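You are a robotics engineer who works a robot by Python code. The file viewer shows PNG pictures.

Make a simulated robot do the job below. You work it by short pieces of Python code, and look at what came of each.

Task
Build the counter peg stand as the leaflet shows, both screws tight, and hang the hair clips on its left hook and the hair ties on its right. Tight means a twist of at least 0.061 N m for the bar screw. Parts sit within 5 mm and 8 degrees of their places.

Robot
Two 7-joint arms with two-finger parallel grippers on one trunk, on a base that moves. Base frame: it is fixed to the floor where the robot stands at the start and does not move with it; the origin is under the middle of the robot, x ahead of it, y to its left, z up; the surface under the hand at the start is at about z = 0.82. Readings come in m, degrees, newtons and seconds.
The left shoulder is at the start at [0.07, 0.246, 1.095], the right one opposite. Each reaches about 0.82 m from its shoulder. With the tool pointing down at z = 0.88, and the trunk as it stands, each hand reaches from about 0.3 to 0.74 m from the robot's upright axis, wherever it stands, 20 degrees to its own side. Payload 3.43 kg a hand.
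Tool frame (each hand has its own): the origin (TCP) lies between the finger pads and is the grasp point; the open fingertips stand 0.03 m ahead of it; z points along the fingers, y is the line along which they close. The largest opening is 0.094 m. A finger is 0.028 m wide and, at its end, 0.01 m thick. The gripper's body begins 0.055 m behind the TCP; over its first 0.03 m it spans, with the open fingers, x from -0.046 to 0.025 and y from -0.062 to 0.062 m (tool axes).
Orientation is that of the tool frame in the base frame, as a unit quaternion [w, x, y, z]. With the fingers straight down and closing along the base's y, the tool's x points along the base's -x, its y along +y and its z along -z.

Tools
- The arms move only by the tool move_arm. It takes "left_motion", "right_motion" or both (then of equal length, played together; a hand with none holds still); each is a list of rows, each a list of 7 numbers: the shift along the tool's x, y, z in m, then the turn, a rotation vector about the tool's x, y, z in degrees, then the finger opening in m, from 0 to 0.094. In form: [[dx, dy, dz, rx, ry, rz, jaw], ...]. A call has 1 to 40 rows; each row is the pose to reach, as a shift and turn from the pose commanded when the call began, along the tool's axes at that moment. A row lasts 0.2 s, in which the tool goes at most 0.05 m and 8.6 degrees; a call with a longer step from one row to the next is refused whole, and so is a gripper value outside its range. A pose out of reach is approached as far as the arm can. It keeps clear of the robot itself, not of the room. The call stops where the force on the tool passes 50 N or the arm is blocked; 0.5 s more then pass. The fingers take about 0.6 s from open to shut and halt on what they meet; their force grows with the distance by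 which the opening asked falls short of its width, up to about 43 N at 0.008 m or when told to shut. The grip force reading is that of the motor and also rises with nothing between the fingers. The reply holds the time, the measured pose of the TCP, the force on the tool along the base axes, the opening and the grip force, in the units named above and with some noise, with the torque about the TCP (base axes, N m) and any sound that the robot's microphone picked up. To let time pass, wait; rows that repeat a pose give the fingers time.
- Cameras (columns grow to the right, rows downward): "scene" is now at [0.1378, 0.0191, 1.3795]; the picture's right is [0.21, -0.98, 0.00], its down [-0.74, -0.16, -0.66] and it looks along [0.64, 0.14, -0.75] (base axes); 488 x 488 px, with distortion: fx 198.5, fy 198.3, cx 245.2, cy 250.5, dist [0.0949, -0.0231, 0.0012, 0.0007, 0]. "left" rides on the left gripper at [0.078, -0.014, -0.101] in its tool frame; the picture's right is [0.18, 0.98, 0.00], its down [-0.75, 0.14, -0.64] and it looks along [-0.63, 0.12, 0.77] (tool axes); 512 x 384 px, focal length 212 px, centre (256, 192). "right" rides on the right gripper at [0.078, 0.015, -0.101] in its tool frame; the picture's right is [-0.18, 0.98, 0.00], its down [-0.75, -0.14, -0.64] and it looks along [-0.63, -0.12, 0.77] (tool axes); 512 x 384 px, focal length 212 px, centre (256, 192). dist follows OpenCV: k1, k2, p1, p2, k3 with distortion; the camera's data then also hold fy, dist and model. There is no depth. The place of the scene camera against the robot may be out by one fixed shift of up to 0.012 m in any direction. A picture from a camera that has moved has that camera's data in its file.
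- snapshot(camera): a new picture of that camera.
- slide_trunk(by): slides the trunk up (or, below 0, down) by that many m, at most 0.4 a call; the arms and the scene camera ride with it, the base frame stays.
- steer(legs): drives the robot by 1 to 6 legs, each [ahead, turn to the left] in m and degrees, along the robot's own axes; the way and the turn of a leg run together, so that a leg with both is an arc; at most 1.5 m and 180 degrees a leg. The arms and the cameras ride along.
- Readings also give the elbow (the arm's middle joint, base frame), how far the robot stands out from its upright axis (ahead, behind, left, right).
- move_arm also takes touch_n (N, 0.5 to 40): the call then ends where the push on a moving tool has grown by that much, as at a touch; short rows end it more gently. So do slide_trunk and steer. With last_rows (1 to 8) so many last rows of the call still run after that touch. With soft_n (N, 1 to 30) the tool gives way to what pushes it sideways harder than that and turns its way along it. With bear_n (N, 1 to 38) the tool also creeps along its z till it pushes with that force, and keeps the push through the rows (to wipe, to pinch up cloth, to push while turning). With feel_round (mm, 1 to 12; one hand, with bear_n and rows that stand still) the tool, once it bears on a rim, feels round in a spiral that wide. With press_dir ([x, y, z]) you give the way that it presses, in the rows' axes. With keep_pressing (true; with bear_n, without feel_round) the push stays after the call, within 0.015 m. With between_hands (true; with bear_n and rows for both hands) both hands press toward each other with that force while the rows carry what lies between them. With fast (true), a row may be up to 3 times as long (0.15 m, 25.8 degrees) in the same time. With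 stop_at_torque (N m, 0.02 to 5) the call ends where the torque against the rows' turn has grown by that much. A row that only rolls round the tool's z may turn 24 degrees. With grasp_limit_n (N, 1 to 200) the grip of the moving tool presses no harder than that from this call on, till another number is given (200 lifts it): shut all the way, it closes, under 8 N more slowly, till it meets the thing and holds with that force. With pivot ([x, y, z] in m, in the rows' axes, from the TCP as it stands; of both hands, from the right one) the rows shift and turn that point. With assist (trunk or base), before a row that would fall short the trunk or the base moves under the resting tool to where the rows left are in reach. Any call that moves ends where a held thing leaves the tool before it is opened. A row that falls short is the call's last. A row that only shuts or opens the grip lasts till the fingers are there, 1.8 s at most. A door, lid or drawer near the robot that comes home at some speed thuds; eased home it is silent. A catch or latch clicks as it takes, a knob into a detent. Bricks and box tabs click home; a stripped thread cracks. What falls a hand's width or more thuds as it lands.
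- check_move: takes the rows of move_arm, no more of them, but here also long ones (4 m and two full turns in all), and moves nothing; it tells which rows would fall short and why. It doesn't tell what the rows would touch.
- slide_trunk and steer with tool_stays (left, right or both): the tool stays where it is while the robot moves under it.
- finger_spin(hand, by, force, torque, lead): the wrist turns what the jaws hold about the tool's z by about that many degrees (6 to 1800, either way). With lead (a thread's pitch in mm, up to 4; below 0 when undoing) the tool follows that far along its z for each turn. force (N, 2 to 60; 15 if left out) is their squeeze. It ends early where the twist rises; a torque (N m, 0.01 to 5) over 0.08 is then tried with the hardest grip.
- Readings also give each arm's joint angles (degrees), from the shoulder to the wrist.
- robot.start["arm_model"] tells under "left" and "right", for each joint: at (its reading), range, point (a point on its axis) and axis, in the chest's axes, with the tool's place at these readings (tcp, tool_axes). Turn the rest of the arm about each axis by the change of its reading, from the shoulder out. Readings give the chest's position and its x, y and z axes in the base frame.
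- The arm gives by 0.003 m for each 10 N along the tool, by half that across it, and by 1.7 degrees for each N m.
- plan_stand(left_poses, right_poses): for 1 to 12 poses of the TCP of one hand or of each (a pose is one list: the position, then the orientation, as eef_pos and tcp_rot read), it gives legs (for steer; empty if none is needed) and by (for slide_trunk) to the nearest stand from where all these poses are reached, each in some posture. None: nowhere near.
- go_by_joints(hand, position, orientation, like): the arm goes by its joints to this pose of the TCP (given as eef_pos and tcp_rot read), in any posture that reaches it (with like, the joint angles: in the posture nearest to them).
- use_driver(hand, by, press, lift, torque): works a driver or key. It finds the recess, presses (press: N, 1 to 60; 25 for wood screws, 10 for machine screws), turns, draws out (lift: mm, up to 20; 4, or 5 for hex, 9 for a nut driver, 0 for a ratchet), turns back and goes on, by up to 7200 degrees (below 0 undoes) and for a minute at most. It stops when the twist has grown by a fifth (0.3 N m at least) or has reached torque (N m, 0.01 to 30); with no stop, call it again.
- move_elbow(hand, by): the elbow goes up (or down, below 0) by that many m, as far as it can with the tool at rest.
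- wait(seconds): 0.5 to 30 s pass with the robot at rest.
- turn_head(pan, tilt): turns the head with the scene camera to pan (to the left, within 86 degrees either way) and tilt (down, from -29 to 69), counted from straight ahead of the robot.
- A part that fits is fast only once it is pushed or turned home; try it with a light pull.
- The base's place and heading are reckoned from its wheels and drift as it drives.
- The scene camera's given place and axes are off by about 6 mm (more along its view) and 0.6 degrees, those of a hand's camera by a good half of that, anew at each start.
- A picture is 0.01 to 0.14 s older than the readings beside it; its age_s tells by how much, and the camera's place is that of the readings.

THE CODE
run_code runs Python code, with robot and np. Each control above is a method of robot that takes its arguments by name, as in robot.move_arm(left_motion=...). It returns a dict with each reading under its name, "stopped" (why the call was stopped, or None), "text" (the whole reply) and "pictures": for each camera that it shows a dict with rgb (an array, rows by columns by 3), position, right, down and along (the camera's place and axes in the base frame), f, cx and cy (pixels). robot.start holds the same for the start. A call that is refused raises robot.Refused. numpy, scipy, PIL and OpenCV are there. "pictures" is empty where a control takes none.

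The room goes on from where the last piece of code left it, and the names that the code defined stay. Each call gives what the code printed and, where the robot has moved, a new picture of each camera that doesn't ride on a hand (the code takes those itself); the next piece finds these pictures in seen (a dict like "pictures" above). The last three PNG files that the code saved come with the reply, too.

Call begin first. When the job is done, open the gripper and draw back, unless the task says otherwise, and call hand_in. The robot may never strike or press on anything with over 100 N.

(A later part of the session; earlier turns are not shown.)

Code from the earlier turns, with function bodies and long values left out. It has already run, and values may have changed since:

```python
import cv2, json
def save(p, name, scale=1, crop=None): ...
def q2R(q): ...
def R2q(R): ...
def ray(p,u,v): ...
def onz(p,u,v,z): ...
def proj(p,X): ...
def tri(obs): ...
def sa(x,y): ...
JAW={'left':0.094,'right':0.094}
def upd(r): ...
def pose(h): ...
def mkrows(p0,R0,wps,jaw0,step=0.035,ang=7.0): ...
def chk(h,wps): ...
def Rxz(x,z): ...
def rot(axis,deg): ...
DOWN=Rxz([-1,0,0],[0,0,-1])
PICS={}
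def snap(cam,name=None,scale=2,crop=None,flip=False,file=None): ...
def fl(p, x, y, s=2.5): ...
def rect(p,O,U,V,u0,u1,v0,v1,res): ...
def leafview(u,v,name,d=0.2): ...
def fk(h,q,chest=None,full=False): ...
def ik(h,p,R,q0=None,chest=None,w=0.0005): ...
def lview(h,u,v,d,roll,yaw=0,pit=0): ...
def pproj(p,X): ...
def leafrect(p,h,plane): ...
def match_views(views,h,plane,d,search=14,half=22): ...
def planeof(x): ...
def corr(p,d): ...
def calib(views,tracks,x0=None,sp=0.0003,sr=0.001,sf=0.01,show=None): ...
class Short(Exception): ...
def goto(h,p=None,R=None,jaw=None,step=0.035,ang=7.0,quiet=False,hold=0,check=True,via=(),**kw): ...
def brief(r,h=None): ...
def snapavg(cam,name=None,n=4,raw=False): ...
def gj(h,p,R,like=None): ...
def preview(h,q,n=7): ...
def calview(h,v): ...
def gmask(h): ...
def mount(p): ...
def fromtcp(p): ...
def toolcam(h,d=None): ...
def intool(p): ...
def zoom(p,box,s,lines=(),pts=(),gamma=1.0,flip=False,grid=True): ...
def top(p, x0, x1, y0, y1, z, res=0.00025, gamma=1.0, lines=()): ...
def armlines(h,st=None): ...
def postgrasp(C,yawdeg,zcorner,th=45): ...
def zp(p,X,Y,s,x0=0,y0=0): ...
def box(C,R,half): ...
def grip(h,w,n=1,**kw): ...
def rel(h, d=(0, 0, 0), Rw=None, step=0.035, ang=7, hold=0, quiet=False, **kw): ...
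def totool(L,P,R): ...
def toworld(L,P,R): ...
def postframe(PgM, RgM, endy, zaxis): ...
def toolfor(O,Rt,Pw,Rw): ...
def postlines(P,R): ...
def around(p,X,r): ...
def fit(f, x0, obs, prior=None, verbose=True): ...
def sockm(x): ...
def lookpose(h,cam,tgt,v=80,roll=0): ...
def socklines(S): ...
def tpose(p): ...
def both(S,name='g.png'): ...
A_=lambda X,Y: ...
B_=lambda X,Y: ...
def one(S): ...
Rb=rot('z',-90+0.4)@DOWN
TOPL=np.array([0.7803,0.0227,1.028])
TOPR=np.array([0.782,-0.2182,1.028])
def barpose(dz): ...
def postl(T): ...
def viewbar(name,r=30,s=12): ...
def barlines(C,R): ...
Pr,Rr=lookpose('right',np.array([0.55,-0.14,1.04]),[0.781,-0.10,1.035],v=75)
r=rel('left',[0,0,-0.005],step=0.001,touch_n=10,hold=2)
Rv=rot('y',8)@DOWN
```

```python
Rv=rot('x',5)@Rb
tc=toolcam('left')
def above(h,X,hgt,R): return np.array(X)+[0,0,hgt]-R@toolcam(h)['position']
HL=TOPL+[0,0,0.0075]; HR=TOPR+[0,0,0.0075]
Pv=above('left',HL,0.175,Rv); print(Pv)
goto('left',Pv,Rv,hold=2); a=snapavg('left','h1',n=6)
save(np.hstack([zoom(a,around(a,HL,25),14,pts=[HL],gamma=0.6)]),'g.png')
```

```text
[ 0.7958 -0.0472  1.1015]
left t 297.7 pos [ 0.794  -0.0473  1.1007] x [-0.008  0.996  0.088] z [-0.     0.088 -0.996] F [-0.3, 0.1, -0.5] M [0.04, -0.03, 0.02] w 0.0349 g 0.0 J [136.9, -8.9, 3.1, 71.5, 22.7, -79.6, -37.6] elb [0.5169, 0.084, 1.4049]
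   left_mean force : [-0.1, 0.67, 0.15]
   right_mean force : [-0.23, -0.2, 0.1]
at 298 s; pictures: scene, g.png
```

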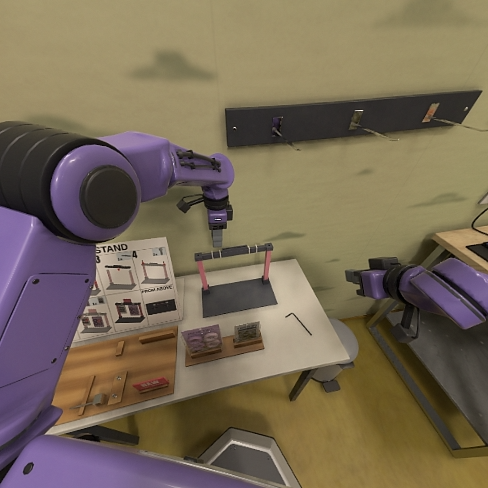

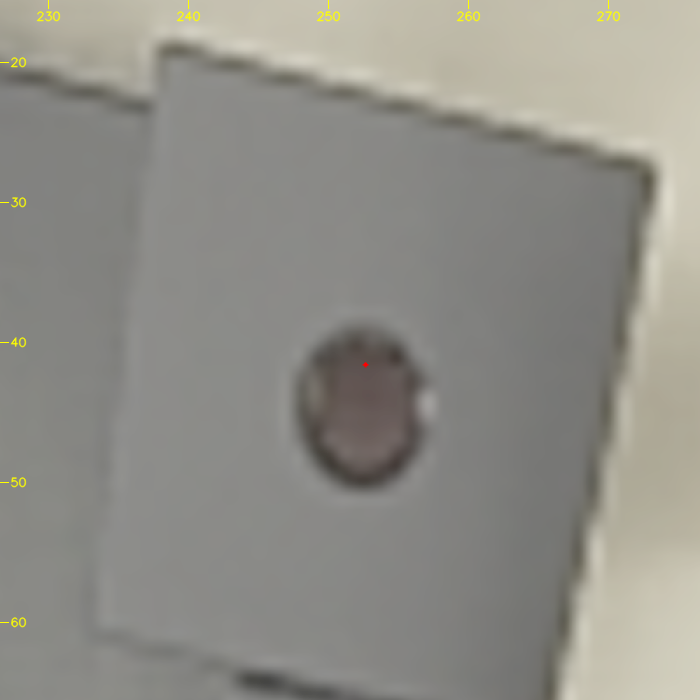

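```python
goto('left',[0.70,0.10,1.12],rot('z',-30)@DOWN,via=[(np.array([0.74,-0.03,1.12]),rot('z',-70)@DOWN)],jaw=0.094)
goto('left',[0.66,0.12,1.08],rot('z',-20)@DOWN)
goto('right',[0.48,-0.50,1.15],rot('z',-10)@rot('y',-30)@DOWN)
r=upd(robot.steer(legs=[[0,21]])); print(r['robot x, y, heading'],r['stopped'],r['chest position']); brief(r)
r=upd(robot.turn_head(pan=10,tilt=55))
```

```text
left t 300.1 pos [0.7011 0.1004 1.1211] x [-0.867  0.499 -0.004] z [-0.    -0.008 -1.   ] F [-0.4, -0.3, 0.4] M [0.03, 0.03, -0.01] w 0.0938 g 0.0 J [164.2, -9.9, -11.6, 113.0, 33.1, -63.2, -10.0] elb [0.4136, 0.1242, 1.4814]
left t 301.1 pos [0.6597 0.1199 1.0807] x [-0.939  0.343 -0.002] z [ 0.006  0.011 -1.   ] F [0.9, -0.3, 0.1] M [0.01, -0.01, -0.04] w 0.0938 g 0.1 J [165.7, -13.3, -12.1, 124.9, 35.2, -53.0, -9.1] elb [0.3984, 0.1164, 1.4849]
Traceback (most recent call last):
  File "code76", line 4, in <module>
    goto('right',[0.48,-0.50,1.15],rot('z',-10)@rot('y',-30)@DOWN)
    ~~~~^^^^^^^^^^^^^^^^^^^^^^^^^^^^^^^^^^^^^^^^^^^^^^^^^^^^^^^^^^
  File "code17", line 13, in goto
    if 'every row is in reach' not in c['text']: raise Short(c['text'])
                                                 ^^^^^^^^^^^^^^^^^^^^^^
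Short: right hand would fall short: row 4, 5 (row 4: joint 1, 7 at its end (1 is at the shoulder); short by 0.021 m and 2.0 degrees; another posture of the arm reaches the last pose; with assist the robot looks for a place from which the rows are in reach)
at 301 s; pictures: scene
```

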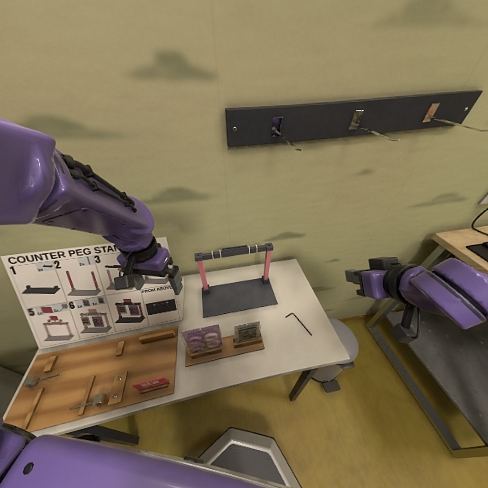

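```python
r=upd(robot.steer(legs=[[0,21]])); print(r['robot x, y, heading'],r['stopped'],r['chest position']); brief(r)
r=upd(robot.turn_head(pan=10,tilt=55))
SB=np.array([0.536,0.273,0.845]); SF=np.array([0.496,0.273,0.845])
goto('left',[0.535,0.285,0.915],DOWN,via=[(np.array([0.545,0.285,1.0]),DOWN)],jaw=0.05,hold=2); a=snapavg('left','sc1',n=6)
goto('left',[0.52,0.275,0.915],rot('z',-90)@DOWN,hold=2); b=snapavg('left','sc2',n=6)
save(np.vstack([np.hstack([zoom(p,around(p,S,20),15,pts=[S],gamma=0.8) for S in(SB,SF)]) for p in(a,b)]),'g.png'); print([around(p,S,20) for p in (a,b) for S in (SB,SF)])
```

```text
[0.1806, 0.0007, 0.2] None [0.1766, -0.001, 1.2163]
left t 302.8 pos [0.5839 0.2856 1.0801] x [-1.    -0.022  0.002] z [-0.002  0.006 -1.   ] F [-0.6, 0.2, -0.8] M [-0.02, -0.02, -0.02] w 0.0938 g 0.1 J [165.7, -13.0, -12.1, 124.8, 35.3, -53.2, -8.9] elb [0.344, 0.187, 1.4831]
right t 302.8 pos [ 0.653  -0.2004  1.1195] x [-0.658 -0.257 -0.708] z [ 0.66   0.258 -0.706] F [-0.7, 0.4, 0.6] M [-0.01, 0.03, 0.02] w 0.0 g 32.3 J [151.3, 69.2, 34.2, 137.7, 55.6, 53.7, -140.8] elb [0.3259, -0.5129, 1.3097]
left t 305.9 pos [0.5339 0.2856 0.9159] x [-1.     0.     0.002] z [-0.002  0.    -1.   ] F [0.0, -0.9, -0.1] M [0.02, -0.02, -0.03] w 0.0499 g 0.0 J [142.2, -0.8, -7.6, 131.9, 29.9, -13.9, -28.0] elb [0.4458, 0.245, 1.4278]
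   left_mean force : [0.44, 0.28, -0.95]
   right_mean force : [-0.35, 0.13, 0.01]
left t 309.1 pos [0.5195 0.2747 0.9142] x [-0.     1.     0.003] z [ 0.003  0.003 -1.   ] F [0.2, 0.4, -0.3] M [0.0, 0.02, -0.01] w 0.0499 g 0.1 J [143.7, 6.1, -3.8, 135.0, -15.9, -10.0, -76.1] elb [0.436, 0.2793, 1.4301]
   left_mean force : [0.5, -0.08, -0.35]
   right_mean force : [0.1, 0.0, 0.01]
[(220, 115, 260, 155), (228, 66, 268, 106), (252, 119, 292, 159), (207, 111, 247, 151)]
at 309 s; pictures: scene, g.png
```

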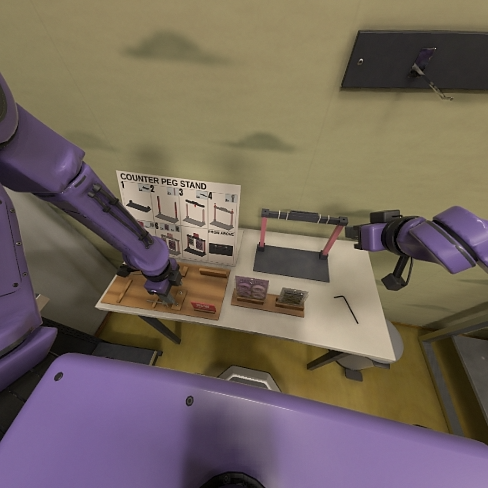

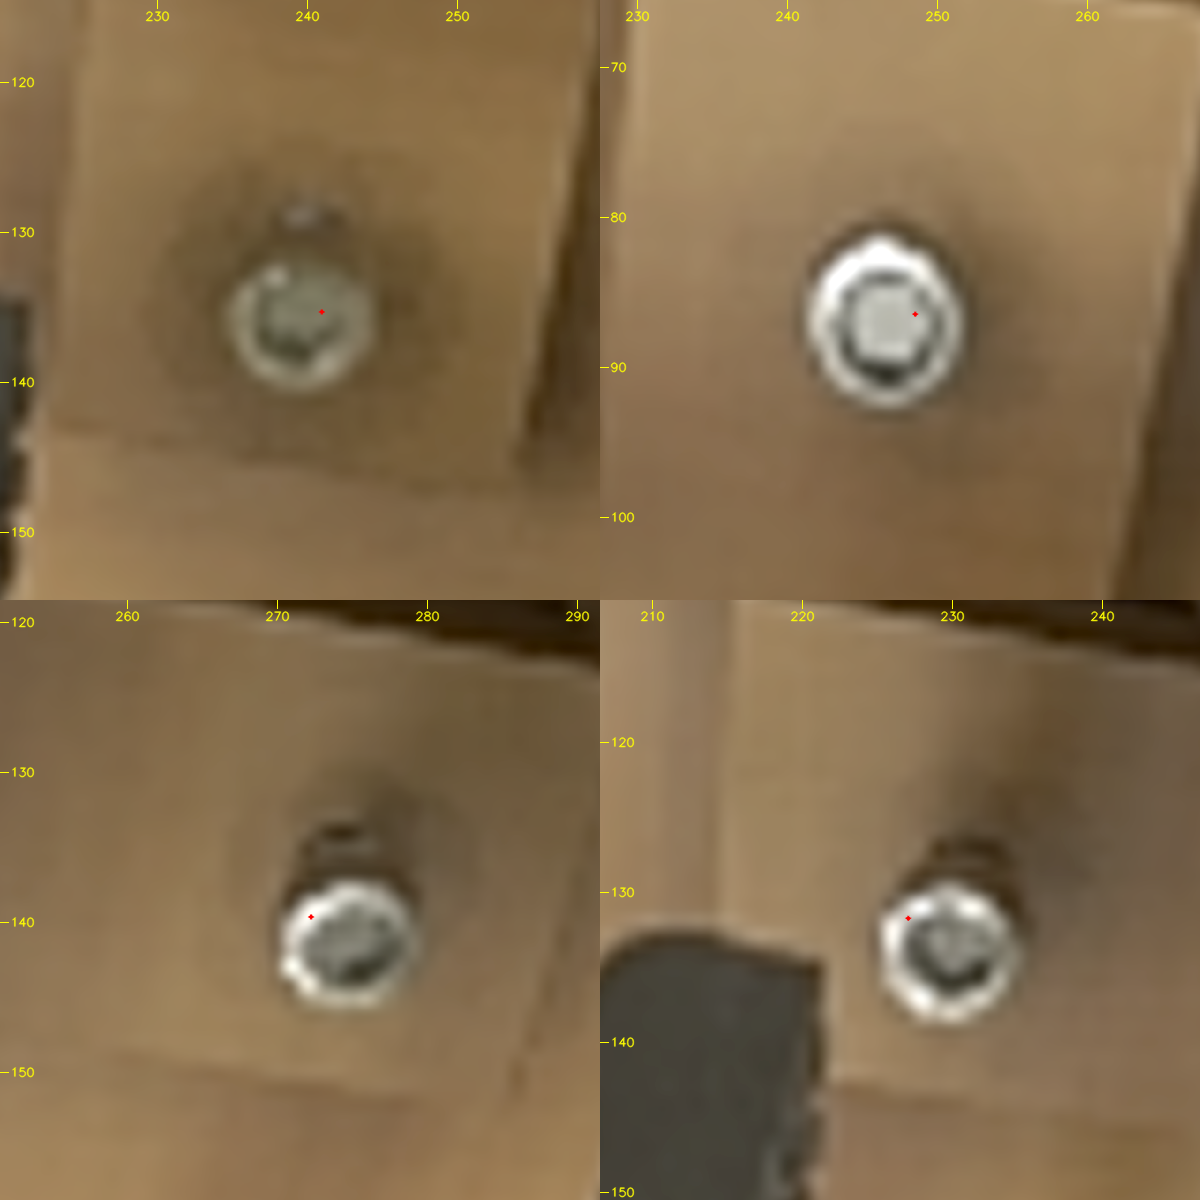

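```python
a,b=PICS['sc1'],PICS['sc2']
SB,e=tri([zp(a,302,322,15,220,115),zp(b,349,346,15,252,119)]); print(SB,e)
SF,e=tri([zp(a,286,326,15,228,66),zp(b,349,354,15,207,111)]); print(SF,e)
Pl,Rl_=lookpose('left',np.array([0.535,0.44,0.925]),SB,v=60); print(Pl,Rl_[:,2])
chk('left',[([0.53,0.33,0.96],rot('z',-90)@DOWN),(Pl,Rl_)]);
```

```text
[0.5382 0.2716 0.8439] [0.0008, 0.0008]
[0.4978 0.2713 0.844 ] [0.0008, 0.0008]
[0.5492 0.3106 0.9336] [-0.0129 -0.831  -0.5561]
every row is in reach
at 309 s; pictures: scene
```

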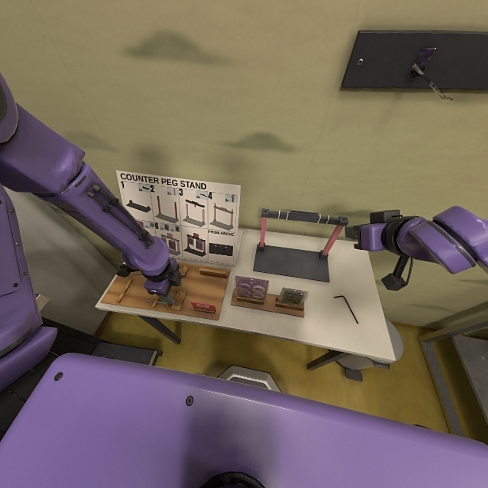

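```python
goto('left',Pl,Rl_,via=[(np.array([0.53,0.33,0.96]),rot('z',-90)@DOWN)],hold=2); c=snapavg('left','sc3',n=6)
def ticks(S,ds): return [[S+[-0.006,0,d],S+[-0.010,0,d]] for d in ds]
save(np.hstack([zoom(c,around(c,S-[0,0,0.005],20),18,ticks(S,[0,-0.005,-0.01,-0.015]),gamma=0.8,flip=True,grid=False) for S in(SB,SF)]),'g.png')
```

```text
left t 312.2 pos [0.5489 0.3103 0.9346] x [-0.005  0.554 -0.832] z [-0.013 -0.832 -0.554] F [0.4, -0.4, -0.9] M [0.01, -0.01, -0.02] w 0.0499 g 0.0 J [148.8, 74.4, -8.5, 107.8, 3.4, -64.1, -103.2] elb [0.3059, 0.5282, 1.2634]
   left_mean force : [0.51, -0.14, -0.04]
   right_mean force : [0.11, -0.15, -0.16]
at 312 s; pictures: scene, g.png
```

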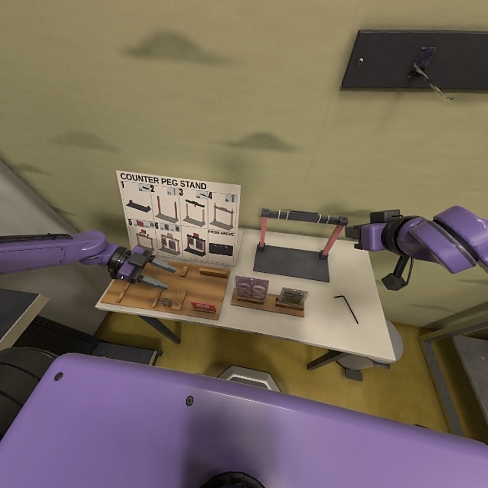

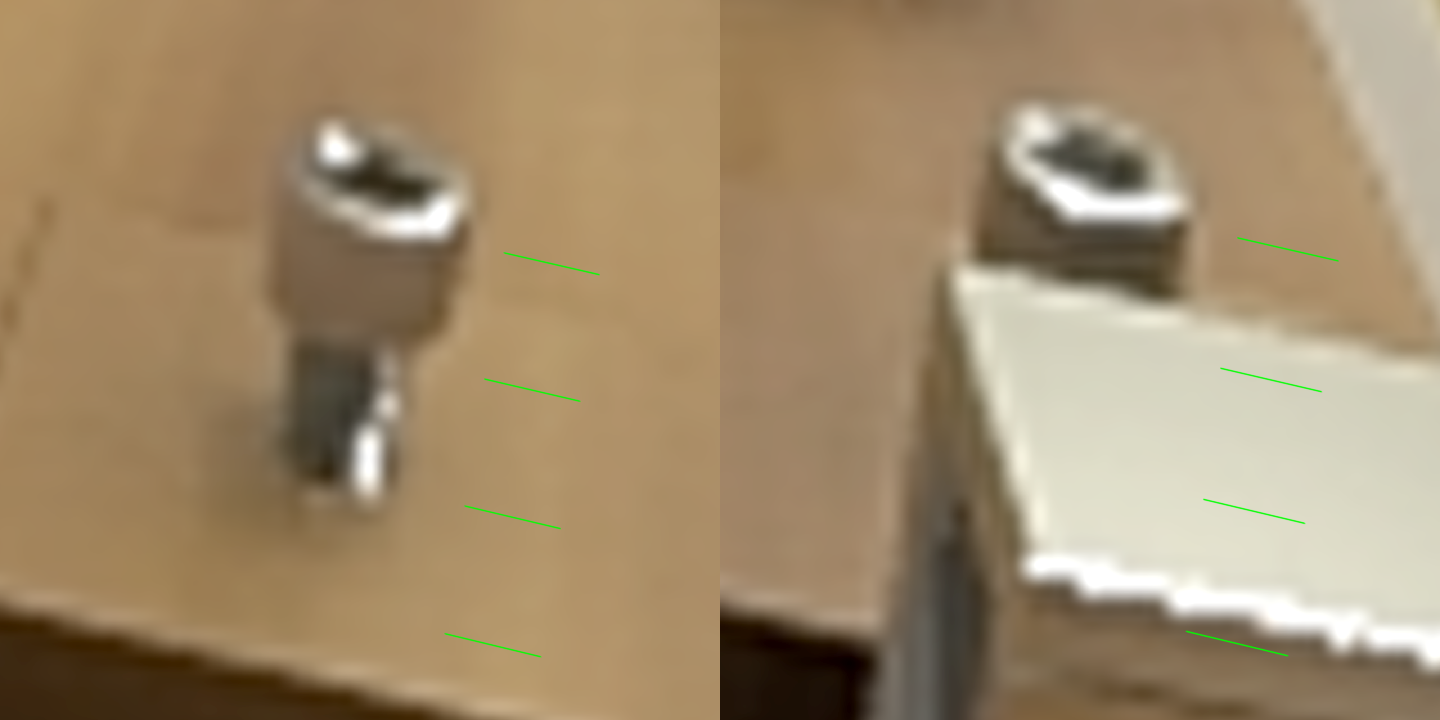

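```python
Rs=rot('z',-90)@DOWN
SB[2]=0.8455; SF[2]=0.8455
goto('left',[SB[0],SB[1],0.885],Rs,jaw=0.02,via=[(np.array([0.535,0.30,0.96]),Rs)],step=0.025,hold=2)
def circ(C,r,ax=(0,0,1)):
    R=Rxz([1,0.1,0.2],ax); return [np.array(C)+R@[r*np.cos(t),r*np.sin(t),0] for t in np.linspace(0,2*np.pi,25)]
g=snapavg('left','g1',n=6); P,R=tpose(g)
h=0.8455-P[2]
save(zoom(g,(230,120,290,180),14,[circ(P+[0,0,h],0.00425)],gamma=0.8),'g.png'); print(P,pose('left')[0])
```

```text
left t 315.6 pos [0.5394 0.2726 0.8841] x [-0.003  1.     0.003] z [-0.     0.003 -1.   ] F [0.4, -0.2, -0.3] M [-0.04, 0.0, -0.01] w 0.0201 g 0.0 J [135.8, 5.6, -2.7, 128.6, -15.5, -8.3, -76.2] elb [0.4671, 0.2771, 1.3996]
   left_mean force : [0.48, 0.12, -0.59]
   right_mean force : [-0.07, 0.19, 0.24]
[0.5378 0.2727 0.8841] [0.5394 0.2726 0.8841]
at 316 s; pictures: scene, g.png
```

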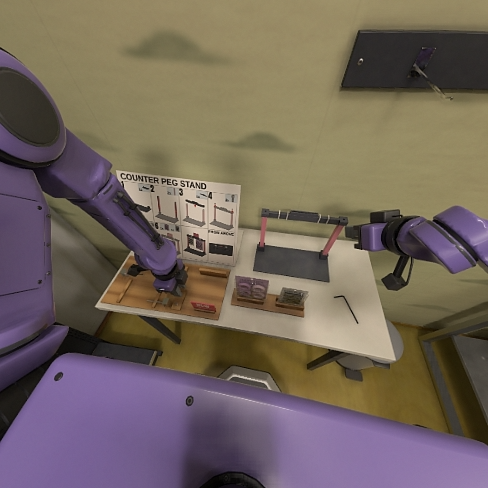

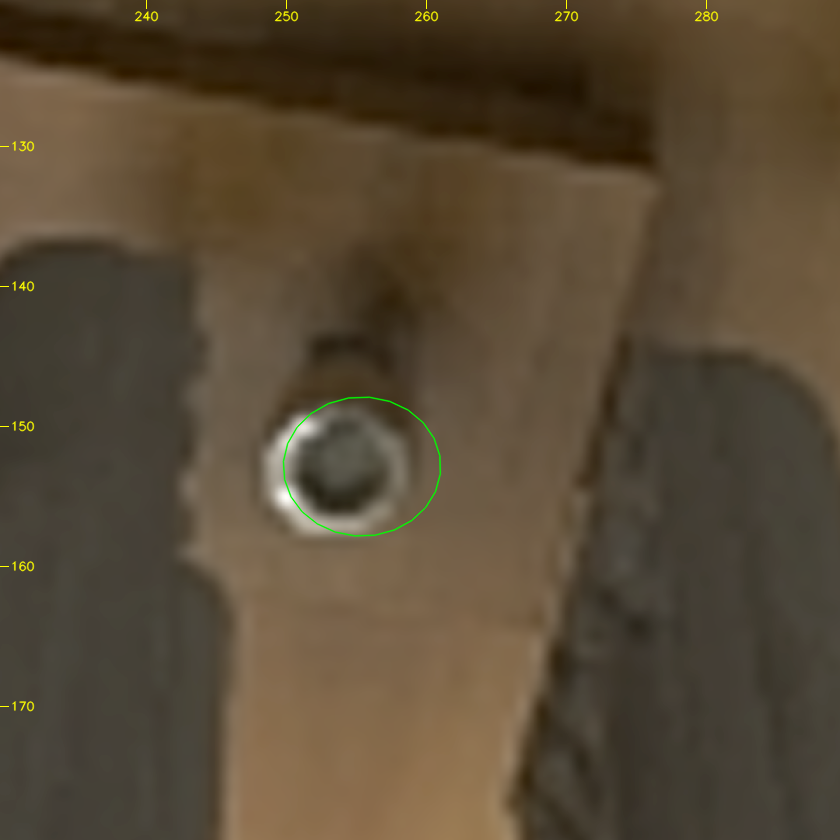

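```python
rel('left',[-0.0014,-0.0003,-0.0146],step=0.005,touch_n=3,hold=2)
g=snapavg('left','g1',n=6); P,R=tpose(g); print(P)
save(zoom(intool(g),(230,130,290,190),14,[circ([0,0,0.024],0.00425)],gamma=0.8),'g.png')
```

```text
left t 316.8 pos [0.538  0.2732 0.8703] x [-0.003  1.     0.001] z [-0.001  0.001 -1.   ] F [-0.4, 0.2, -0.2] M [0.0, -0.02, 0.03] w 0.0201 g 0.1 J [132.8, 5.1, -2.7, 127.5, -16.1, -6.0, -76.4] elb [0.4769, 0.2741, 1.393]
   left_mean force : [-0.16, -0.06, -0.31]
   right_mean force : [-0.12, -0.26, 0.03]
[0.5371 0.2728 0.871 ]
at 317 s; pictures: scene, g.png
```

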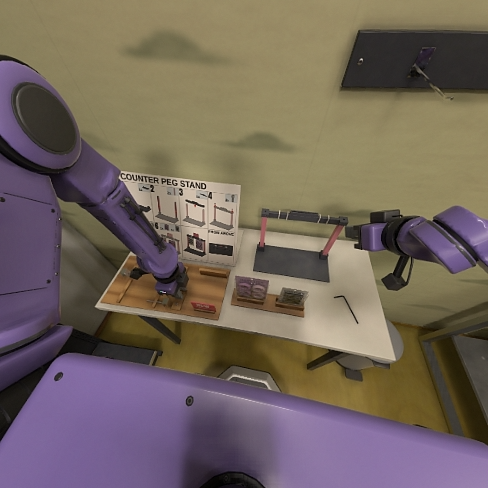

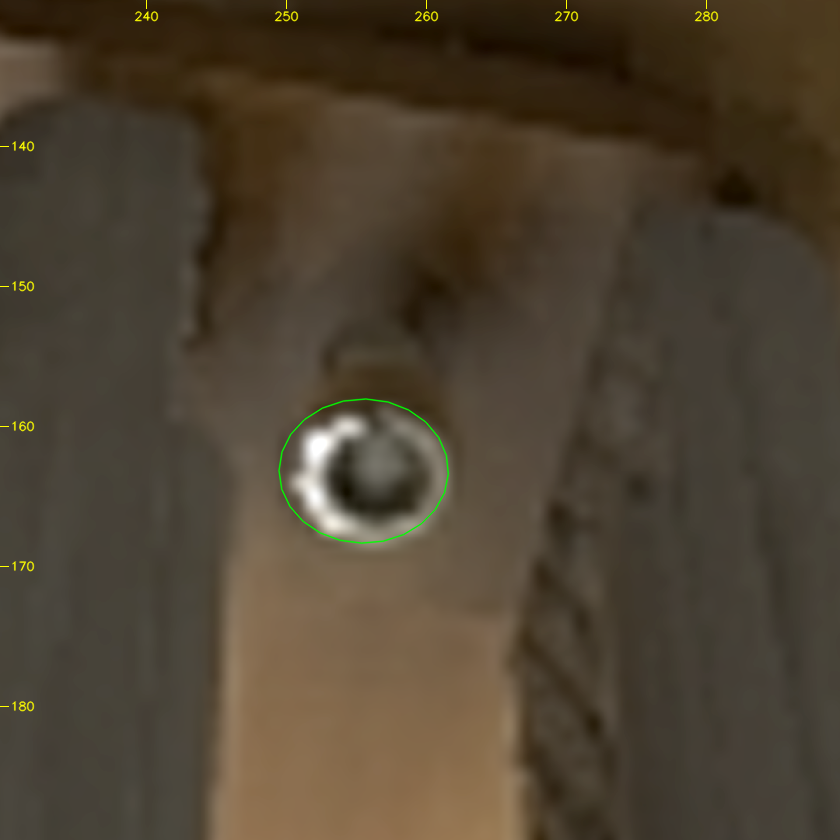

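```python
rel('left',[0.0002,0,-0.0007],quiet=True)
grip('left',0.0,2); r=upd(robot.wait(seconds=0.5)); print(r['left_width'])
g3=snapavg('left','g3',n=6)
rel('left',[0,0,0.02],step=0.003,touch_n=8)
rel('left',[0.01,0,0.08],hold=2)
g4=snapavg('left','g4',n=6)
def screwl(x=0,y=0,z0=0.024,L=0.012): return [circ([x,y,z0],0.00425),(circ([x,y,z0+0.005+L],0.0025),(255,255,0))]
save(np.hstack([zoom(intool(g),(235,130,280,180),14,screwl(),gamma=0.7) for g in(g3,g4)]),'g.png')
```

```text
left t 318.2 pos [0.5389 0.2709 0.8674] x [-0.003  1.     0.001] z [-0.001  0.001 -1.   ] F [-1.7, -0.3, 1.0] M [-0.01, 0.01, 0.01] w 0.0064 g 42.9 J [132.5, 5.2, -2.7, 127.2, -16.1, -6.1, -76.4] elb [0.4762, 0.2746, 1.3902]
   left_mean force : [-0.18, 0.35, 0.4]
   right_mean force : [0.11, 0.05, 0.21]
0.0064
left t 320.6 pos [0.5384 0.2725 0.8895] x [-0.003  1.     0.001] z [-0.001  0.001 -1.   ] F [0.1, -0.1, 0.8] M [0.03, 0.0, 0.02] w 0.0064 g 43.2 J [137.0, 5.6, -2.7, 129.2, -15.6, -9.0, -75.7] elb [0.4635, 0.2733, 1.4069]
left t 322.0 pos [0.5489 0.2716 0.9682] x [-0.003  1.     0.001] z [-0.001  0.001 -1.   ] F [0.1, 0.0, 0.4] M [-0.01, -0.01, 0.02] w 0.0064 g 43.3 J [153.4, 7.5, -2.6, 132.4, -9.6, -24.5, -74.6] elb [0.4005, 0.2864, 1.4602]
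   left_mean force : [-0.81, -0.03, 0.9]
   right_mean force : [-0.12, 0.19, -0.18]
at 322 s; pictures: scene, g.png
```

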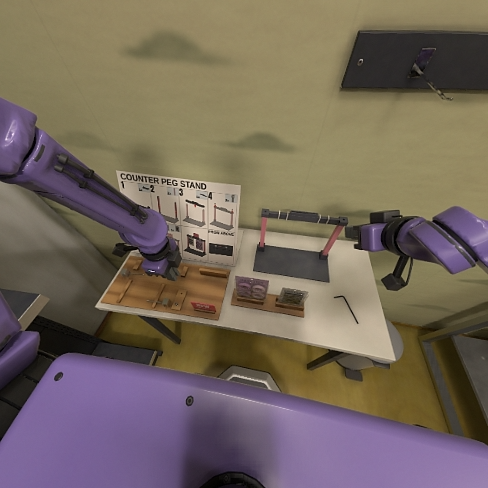

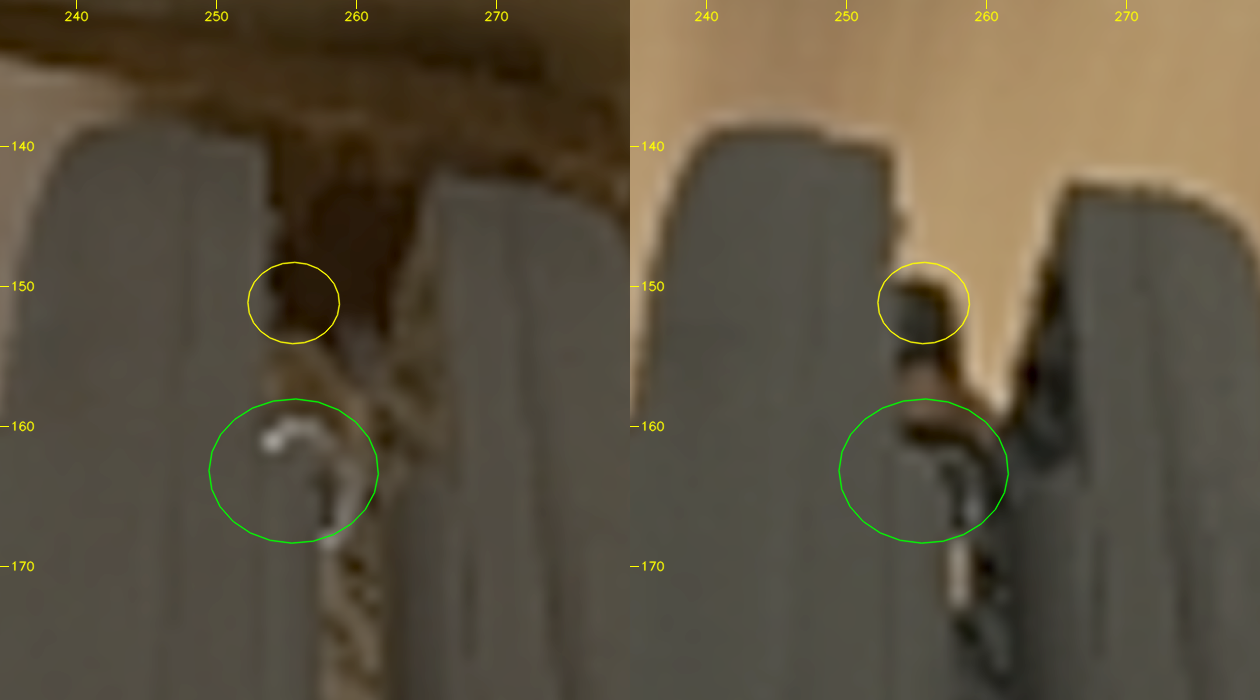

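```python
goto('left',[0.60,0.27,1.11],Rs,step=0.025)
r=upd(robot.steer(legs=[[0,-21]])); print(r['robot x, y, heading'],r['stopped'],r['chest position']); brief(r)
r=upd(robot.turn_head(pan=10,tilt=45))
HL=np.array([0.780,0.0215,1.0355])
goto('left',HL+[0,-0.018,0.052],Rs,via=[(np.array([0.72,0.05,1.115]),Rs),(HL+[0,-0.018,0.075],Rs)],step=0.025,hold=2)
g=snapavg('left','g1',n=6)
save(zoom(g,(220,100,290,170),12,[circ(HL,0.0031)],gamma=0.7),'g.png')
Pr,Rr=lookpose('right',np.array([0.555,-0.05,1.07]),HL+[0,0,0.005],v=60); print(Pr,Rr[:,2])
chk('right',[(Pr+[-0.02,-0.1,0.02],Rr),(Pr,Rr)]);
```

```text
left t 324.7 pos [0.5986 0.2706 1.1122] x [0.003 1.    0.003] z [ 0.     0.003 -1.   ] F [-0.6, 0.5, -0.3] M [0.0, -0.03, -0.02] w 0.0064 g 42.9 J [169.7, -1.8, -4.7, 120.4, 18.8, -57.9, -81.4] elb [0.3258, 0.2387, 1.498]
[0.1778, 0.0009, -21.1] None [0.1779, 0.0006, 1.2165]
left t 326.4 pos [0.6696 0.0974 1.11  ] x [ 0.368  0.93  -0.002] z [-0.002 -0.001 -1.   ] F [-1.1, -0.6, -0.5] M [-0.01, 0.0, 0.02] w 0.0064 g 43.1 J [169.6, -1.8, -4.7, 120.3, 18.8, -57.9, -81.3] elb [0.4049, 0.169, 1.4963]
right t 326.4 pos [ 0.5469 -0.3613  1.1204] x [-0.707  0.003 -0.707] z [ 0.707 -0.003 -0.707] F [0.2, -0.2, -0.3] M [-0.02, 0.02, 0.02] w 0.0 g 32.4 J [151.5, 69.3, 34.1, 137.7, 55.7, 53.7, -141.0] elb [0.128, -0.5331, 1.3087]
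left t 330.1 pos [0.7796 0.0038 1.0888] x [0.003 1.    0.   ] z [ 0.  0. -1.] F [-0.6, 0.6, 0.2] M [-0.02, -0.02, 0.03] w 0.0064 g 43.0 J [144.2, -8.6, -4.3, 86.9, 29.9, -68.1, -54.6] elb [0.4958, 0.0978, 1.4318]
   left_mean force : [0.52, -0.16, -0.26]
   right_mean force : [0.2, -0.34, 0.03]
[ 0.6725 -0.0281  1.114 ] [ 0.9103  0.3207 -0.2617]
every row is in reach
at 330 s; pictures: scene, g.png
```

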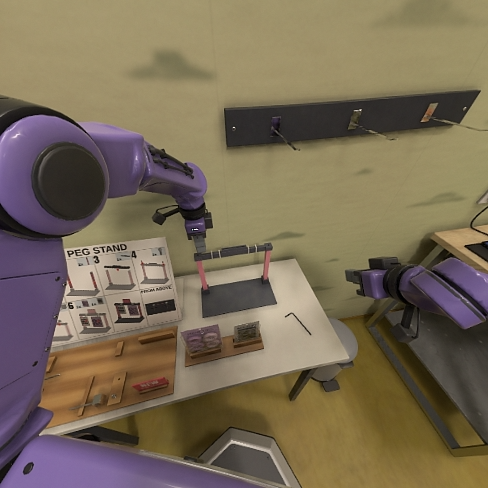

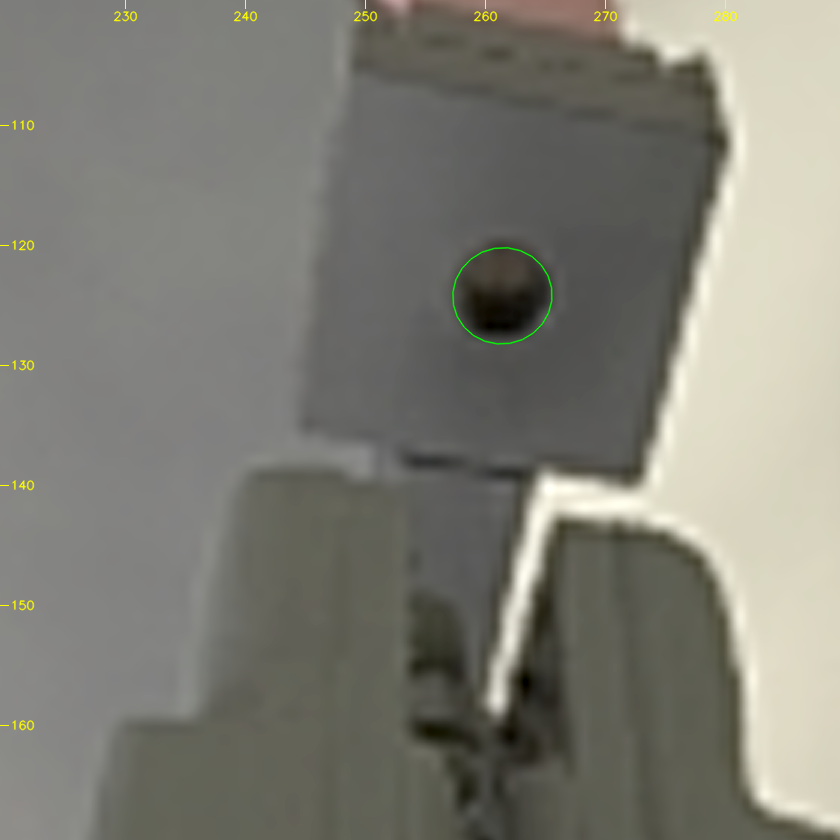

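```python
g=PICS['g1']; P,R=tpose(g); Hm=onz(g,261.2,123.7,1.0355); print('hole rel TCP',(Hm-P)*1e3)
d=Hm-P; rel('left',[d[0],d[1],-0.006],step=0.01,hold=1)
Pr,Rr=lookpose('right',np.array([0.54,-0.05,1.065]),HL+[0,0,0.005],v=60)
goto('right',Pr,Rr,via=[(Pr+[-0.02,-0.1,0.02],Rr)],hold=2)
def upright(p,C,w,h,res,gamma=0.7,lines=()):
    # rectified onto the vertical plane through C that faces the camera
    d=np.array(C)-p['position']; d[2]=0; d/=np.linalg.norm(d); U=np.array([d[1],-d[0],0])
    im=rect(p,C,U,[0,0,1],-w,w,-h,h,res); im=np.ascontiguousarray((255*(im/255.)**gamma).astype(np.uint8))
    H,W=im.shape[:2]; st=0.005 if w<0.04 else 0.01
    for k in np.arange(-np.floor(w/st),np.floor(w/st)+1):
        a=int(round((w+k*st)/res)); cv2.line(im,(a,0),(a,12),(0,255,255),1); cv2.line(im,(a,H-12),(a,H),(0,255,255),1); cv2.putText(im,'%d'%round(k*st*1e3),(a-8,25),0,0.4,(0,255,255),1,cv2.LINE_AA)
    for k in np.arange(-np.floor(h/st),np.floor(h/st)+1):
        a=int(round((h-k*st)/res)); cv2.line(im,(0,a),(12,a),(0,255,255),1); cv2.putText(im,'%d'%round(k*st*1e3),(14,a+4),0,0.4,(0,255,255),1,cv2.LINE_AA)
    return im
def look2(H):
    o=snapavg('right','o1',n=8); g=snapavg('left','g1',n=8)
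    save(np.hstack([upright(o,H+[0,0,0.005],0.025,0.021,0.00005),zoom(intool(g),(235,125,280,185),14,screwl(z0=0.0225),gamma=0.7)[:840]]),'g.png')
look2(HL)
```

```text
hole rel TCP [  0.934   17.9799 -51.1219]
left t 331.0 pos [0.7807 0.022  1.0816] x [0.003 1.    0.   ] z [ 0.  0. -1.] F [-0.2, 0.0, -0.1] M [-0.01, 0.0, -0.01] w 0.0064 g 42.3 J [144.4, -7.1, -5.2, 88.9, 28.7, -66.1, -56.9] elb [0.4962, 0.1029, 1.4325]
right t 335.0 pos [ 0.6577 -0.0312  1.1131] x [-0.225 -0.072 -0.972] z [ 0.923  0.305 -0.236] F [-0.1, 0.0, -0.3] M [0.0, -0.04, -0.01] w 0.0 g 31.3 J [109.0, 11.2, 66.5, 118.2, -9.7, 69.0, -87.0] elb [0.3995, -0.3819, 1.297]
   left_mean force : [0.09, -0.11, -0.08]
   right_mean force : [0.21, 0.3, -0.06]
at 335 s; pictures: scene, g.png
```

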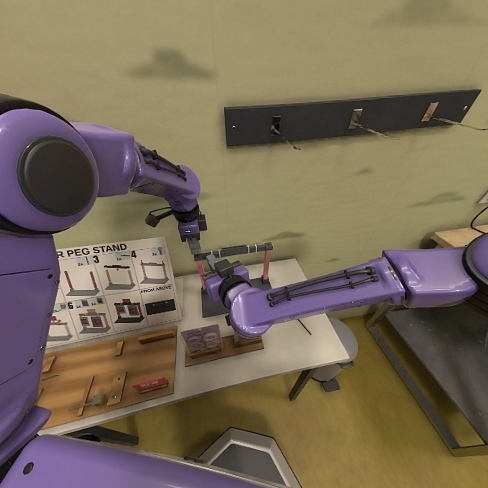

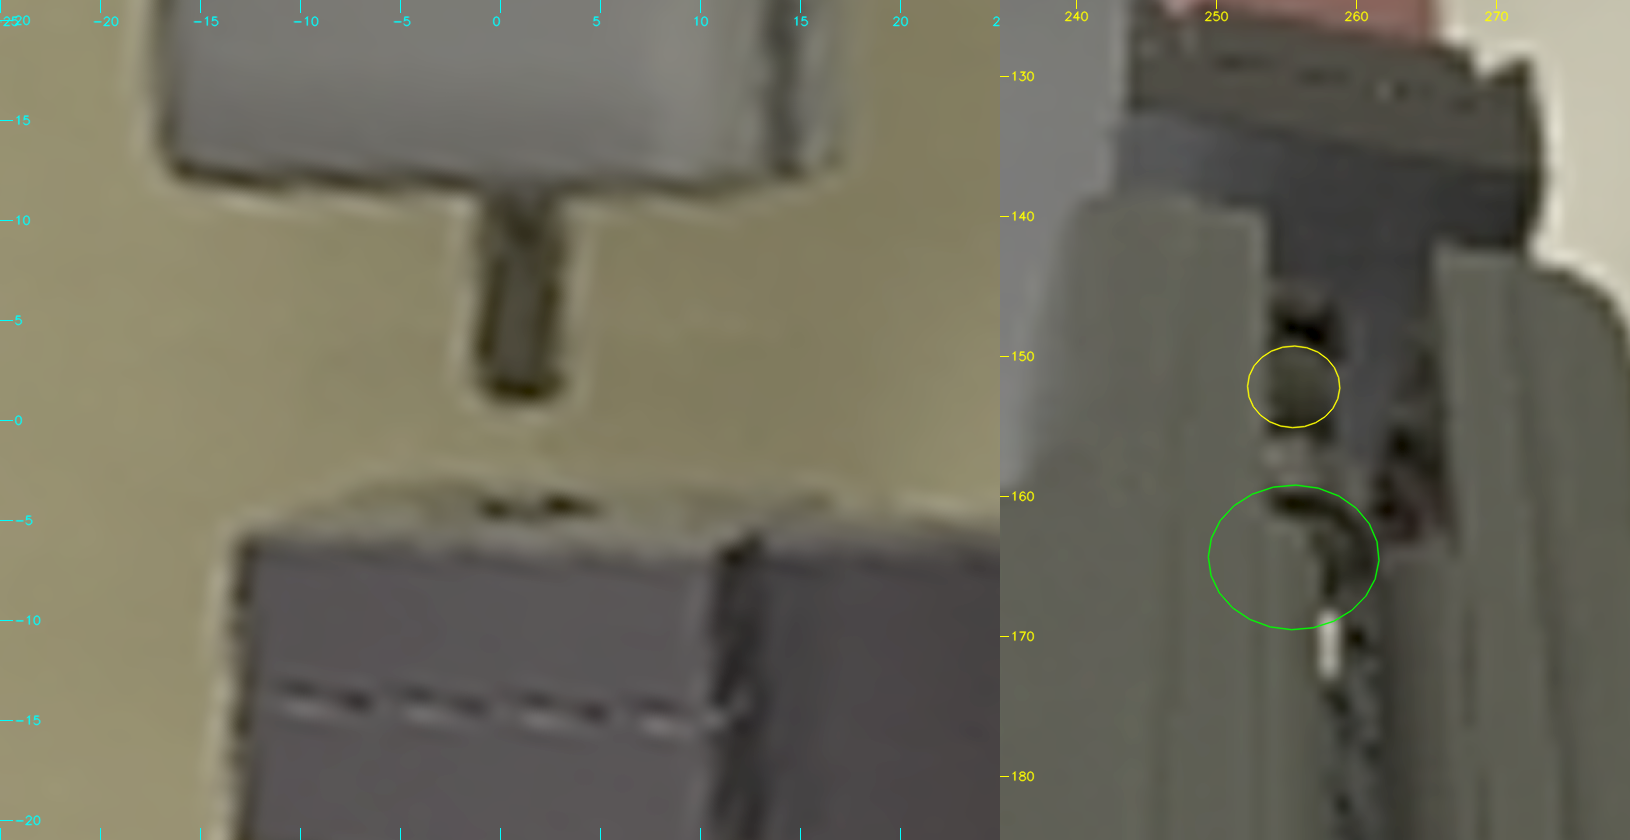

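```python
rel('left',[0.0,-0.0011,-0.003],quiet=True,hold=1)
r=rel('left',[0,0,-0.013],step=0.001,touch_n=3,hold=2)
look2(HL)
```

```text
left t 339.0 pos [0.781  0.0206 1.0659] x [0.003 1.    0.   ] z [ 0.  0. -1.] F [-0.2, 0.3, -1.0] M [0.0, 0.01, 0.02] w 0.0064 g 42.7 J [142.8, -7.1, -5.1, 89.0, 28.1, -64.0, -57.5] elb [0.5033, 0.1008, 1.4286]
   left_mean force : [0.26, -0.38, -0.41]
   right_mean force : [-0.21, 0.23, -0.26]
at 339 s; pictures: scene, g.png
```

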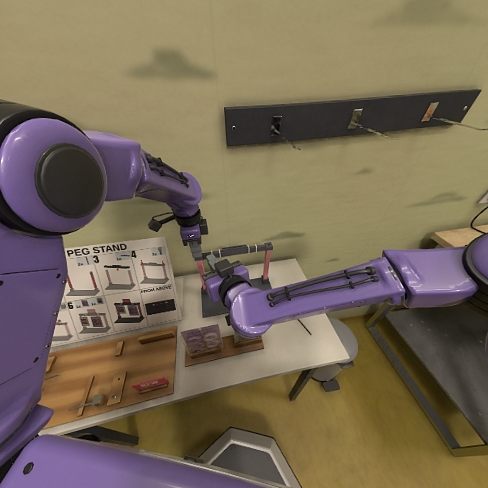

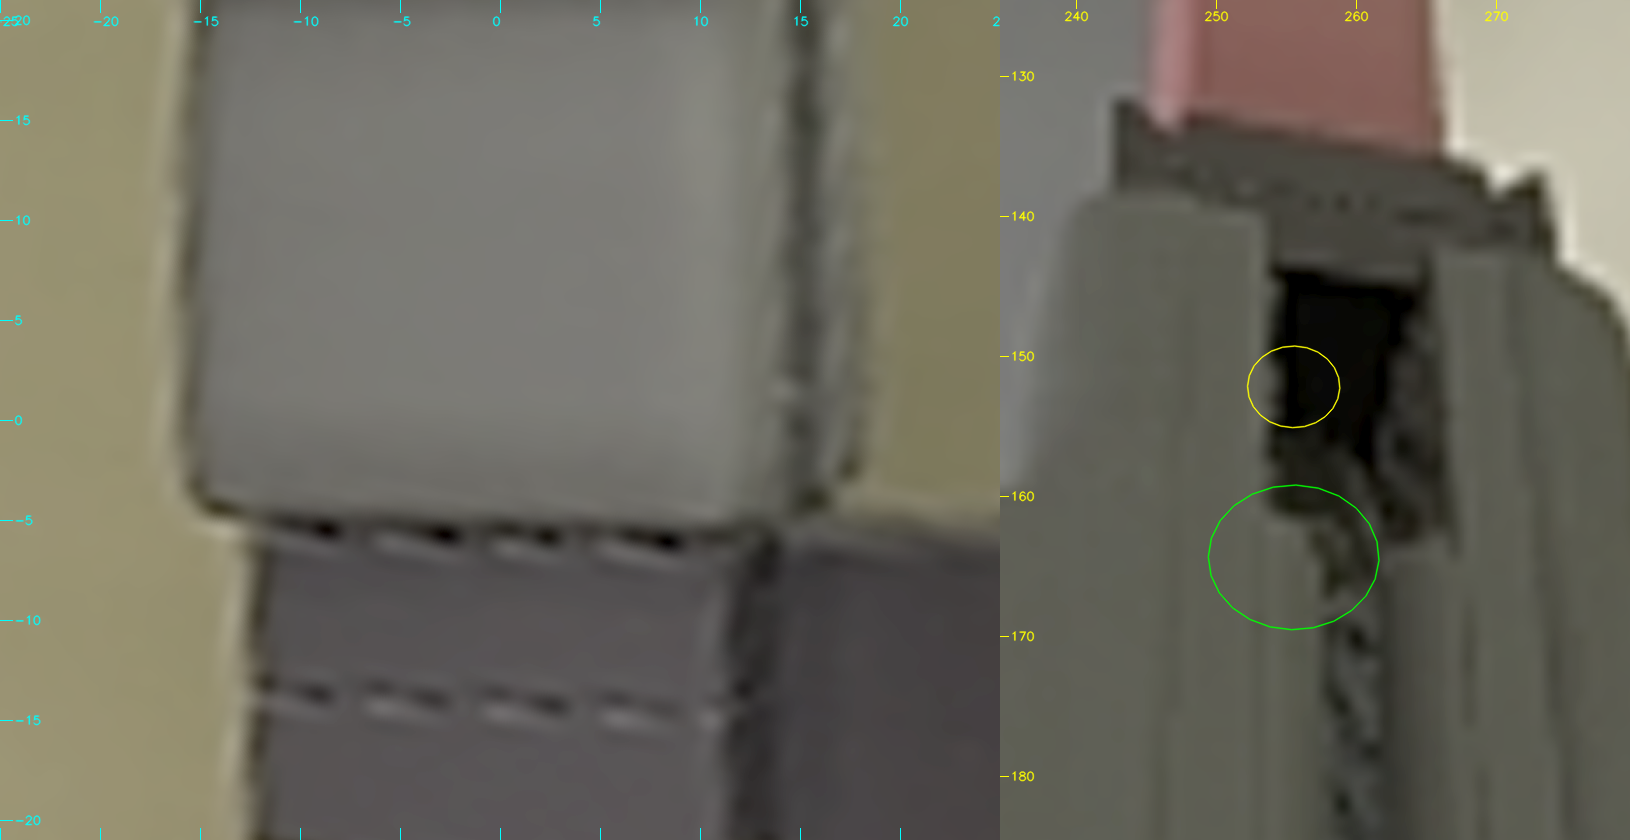

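```python
grip('left',0.02,2)
rel('left',[0,0,0.012],step=0.004,hold=1)
look2(HL)
```

```text
left t 339.8 pos [0.7806 0.0206 1.0659] x [0.003 1.    0.   ] z [ 0.  0. -1.] F [0.0, -0.7, 0.5] M [0.03, 0.02, -0.03] w 0.0196 g 0.0 J [142.8, -7.1, -5.1, 89.1, 28.1, -63.9, -57.6] elb [0.5005, 0.1025, 1.4257]
   left_mean force : [-0.13, 0.25, 0.07]
   right_mean force : [-0.11, -0.09, 0.01]
left t 341.1 pos [0.7799 0.0202 1.0778] x [0.003 1.    0.   ] z [ 0.  0. -1.] F [0.6, 0.1, 0.5] M [0.03, -0.04, 0.0] w 0.0196 g 0.0 J [144.2, -6.9, -5.0, 88.9, 28.2, -65.7, -56.8] elb [0.5017, 0.1034, 1.43]
at 341 s; pictures: scene, g.png
```

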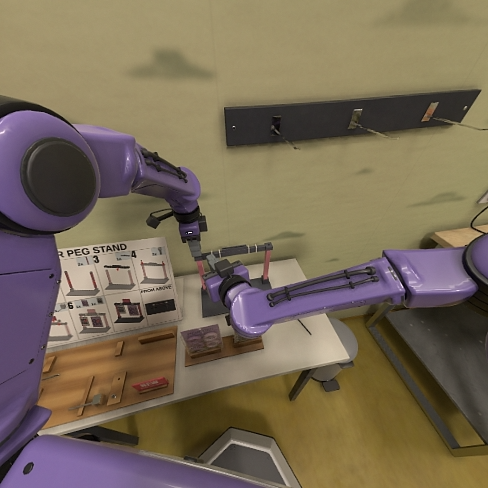

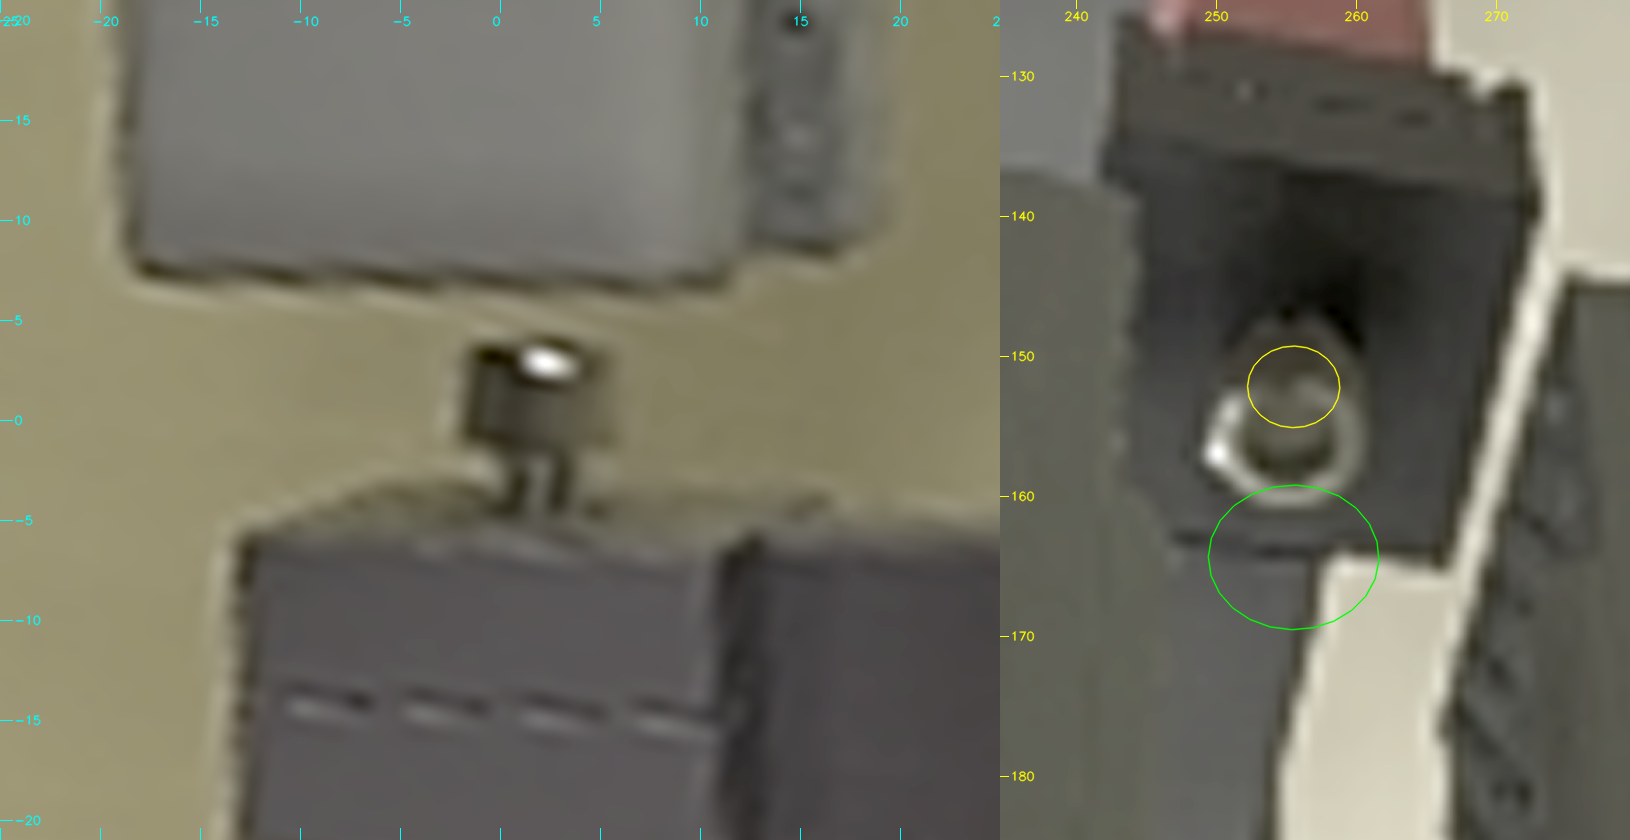

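```python
Pr,Rr=lookpose('right',np.array([0.51,-0.07,1.05]),HL+[0,0,0.005],v=60)
goto('right',Pr,Rr,quiet=True)
rel('left',[-0.0002,-0.0002,-0.0083],step=0.003,touch_n=3,hold=1)
grip('left',0.013,1)
r=upd(robot.finger_spin(hand='left',by=720,force=15,lead=0.7)); print(r['text'])
JAW['left']=r['left_width']
look2(HL)
```

```text
left t 343.1 pos [0.7792 0.0211 1.0705] x [0.003 1.    0.   ] z [ 0.  0. -1.] F [0.2, -0.4, 0.6] M [0.01, 0.01, -0.01] w 0.0196 g 0.0 J [143.3, -6.9, -5.0, 89.0, 27.9, -64.6, -57.2] elb [0.5018, 0.1019, 1.4279]
left t 343.7 pos [0.7794 0.0212 1.0702] x [0.003 1.    0.   ] z [ 0.  0. -1.] F [0.2, 1.0, 0.2] M [0.01, 0.01, -0.02] w 0.0126 g 0.0 J [143.2, -6.9, -5.0, 89.0, 27.9, -64.6, -57.2] elb [0.5018, 0.1019, 1.4279]
   left_mean force : [0.4, 0.75, 0.01]
   right_mean force : [0.04, -0.02, -0.05]
time: 388.1
left_eef_pos: [0.7787, 0.0212, 1.0677]
left_tcp_rot: [0.0, 0.708, 0.706, -0.001]
left_contact_force: [0.1, 0.5, 0.4]
left_mean force: [-0.16, 0.03, 0.0]
left_moment: [-0.01, 0.0, -0.01]
left_width: 0.0138
left_gripper_force: 0.0
left_joint angles: [143.2, 4.9, 5.5, 89.5, 8.5, -63.7, -45.1]
left_elbow: [0.5202, 0.1527, 1.4314]
right_eef_pos: [0.6222, -0.0473, 1.105]
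right_tcp_rot: [0.633, -0.135, 0.753, 0.118]
right_contact_force: [0.8, 0.4, -0.9]
right_mean force: [-0.02, 0.13, 0.0]
right_moment: [0.02, 0.04, 0.02]
right_width: 0.0
right_gripper_force: 31.9
right_joint angles: [108.4, 16.0, 62.7, 126.5, -21.9, 73.2, -83.5]
right_elbow: [0.3875, -0.4035, 1.2942]
trunk travel left (down, up): [-0.795, 0.045]
robot x, y, heading: [0.1778, 0.0009, -21.1]
stands out: [0.609, 0.272, 0.333, 0.374]
chest position: [0.1771, -0.0001, 1.216]
chest axes: [[0.9317, -0.3633, -0.0002], [0.3633, 0.9317, -0.0001], [0.0002, 0.0, 1.0]]
head pan, tilt: [10.0, 45.0]
fingers rolled: 720.0
strokes: 6
at 388 s; pictures: scene, g.png
```

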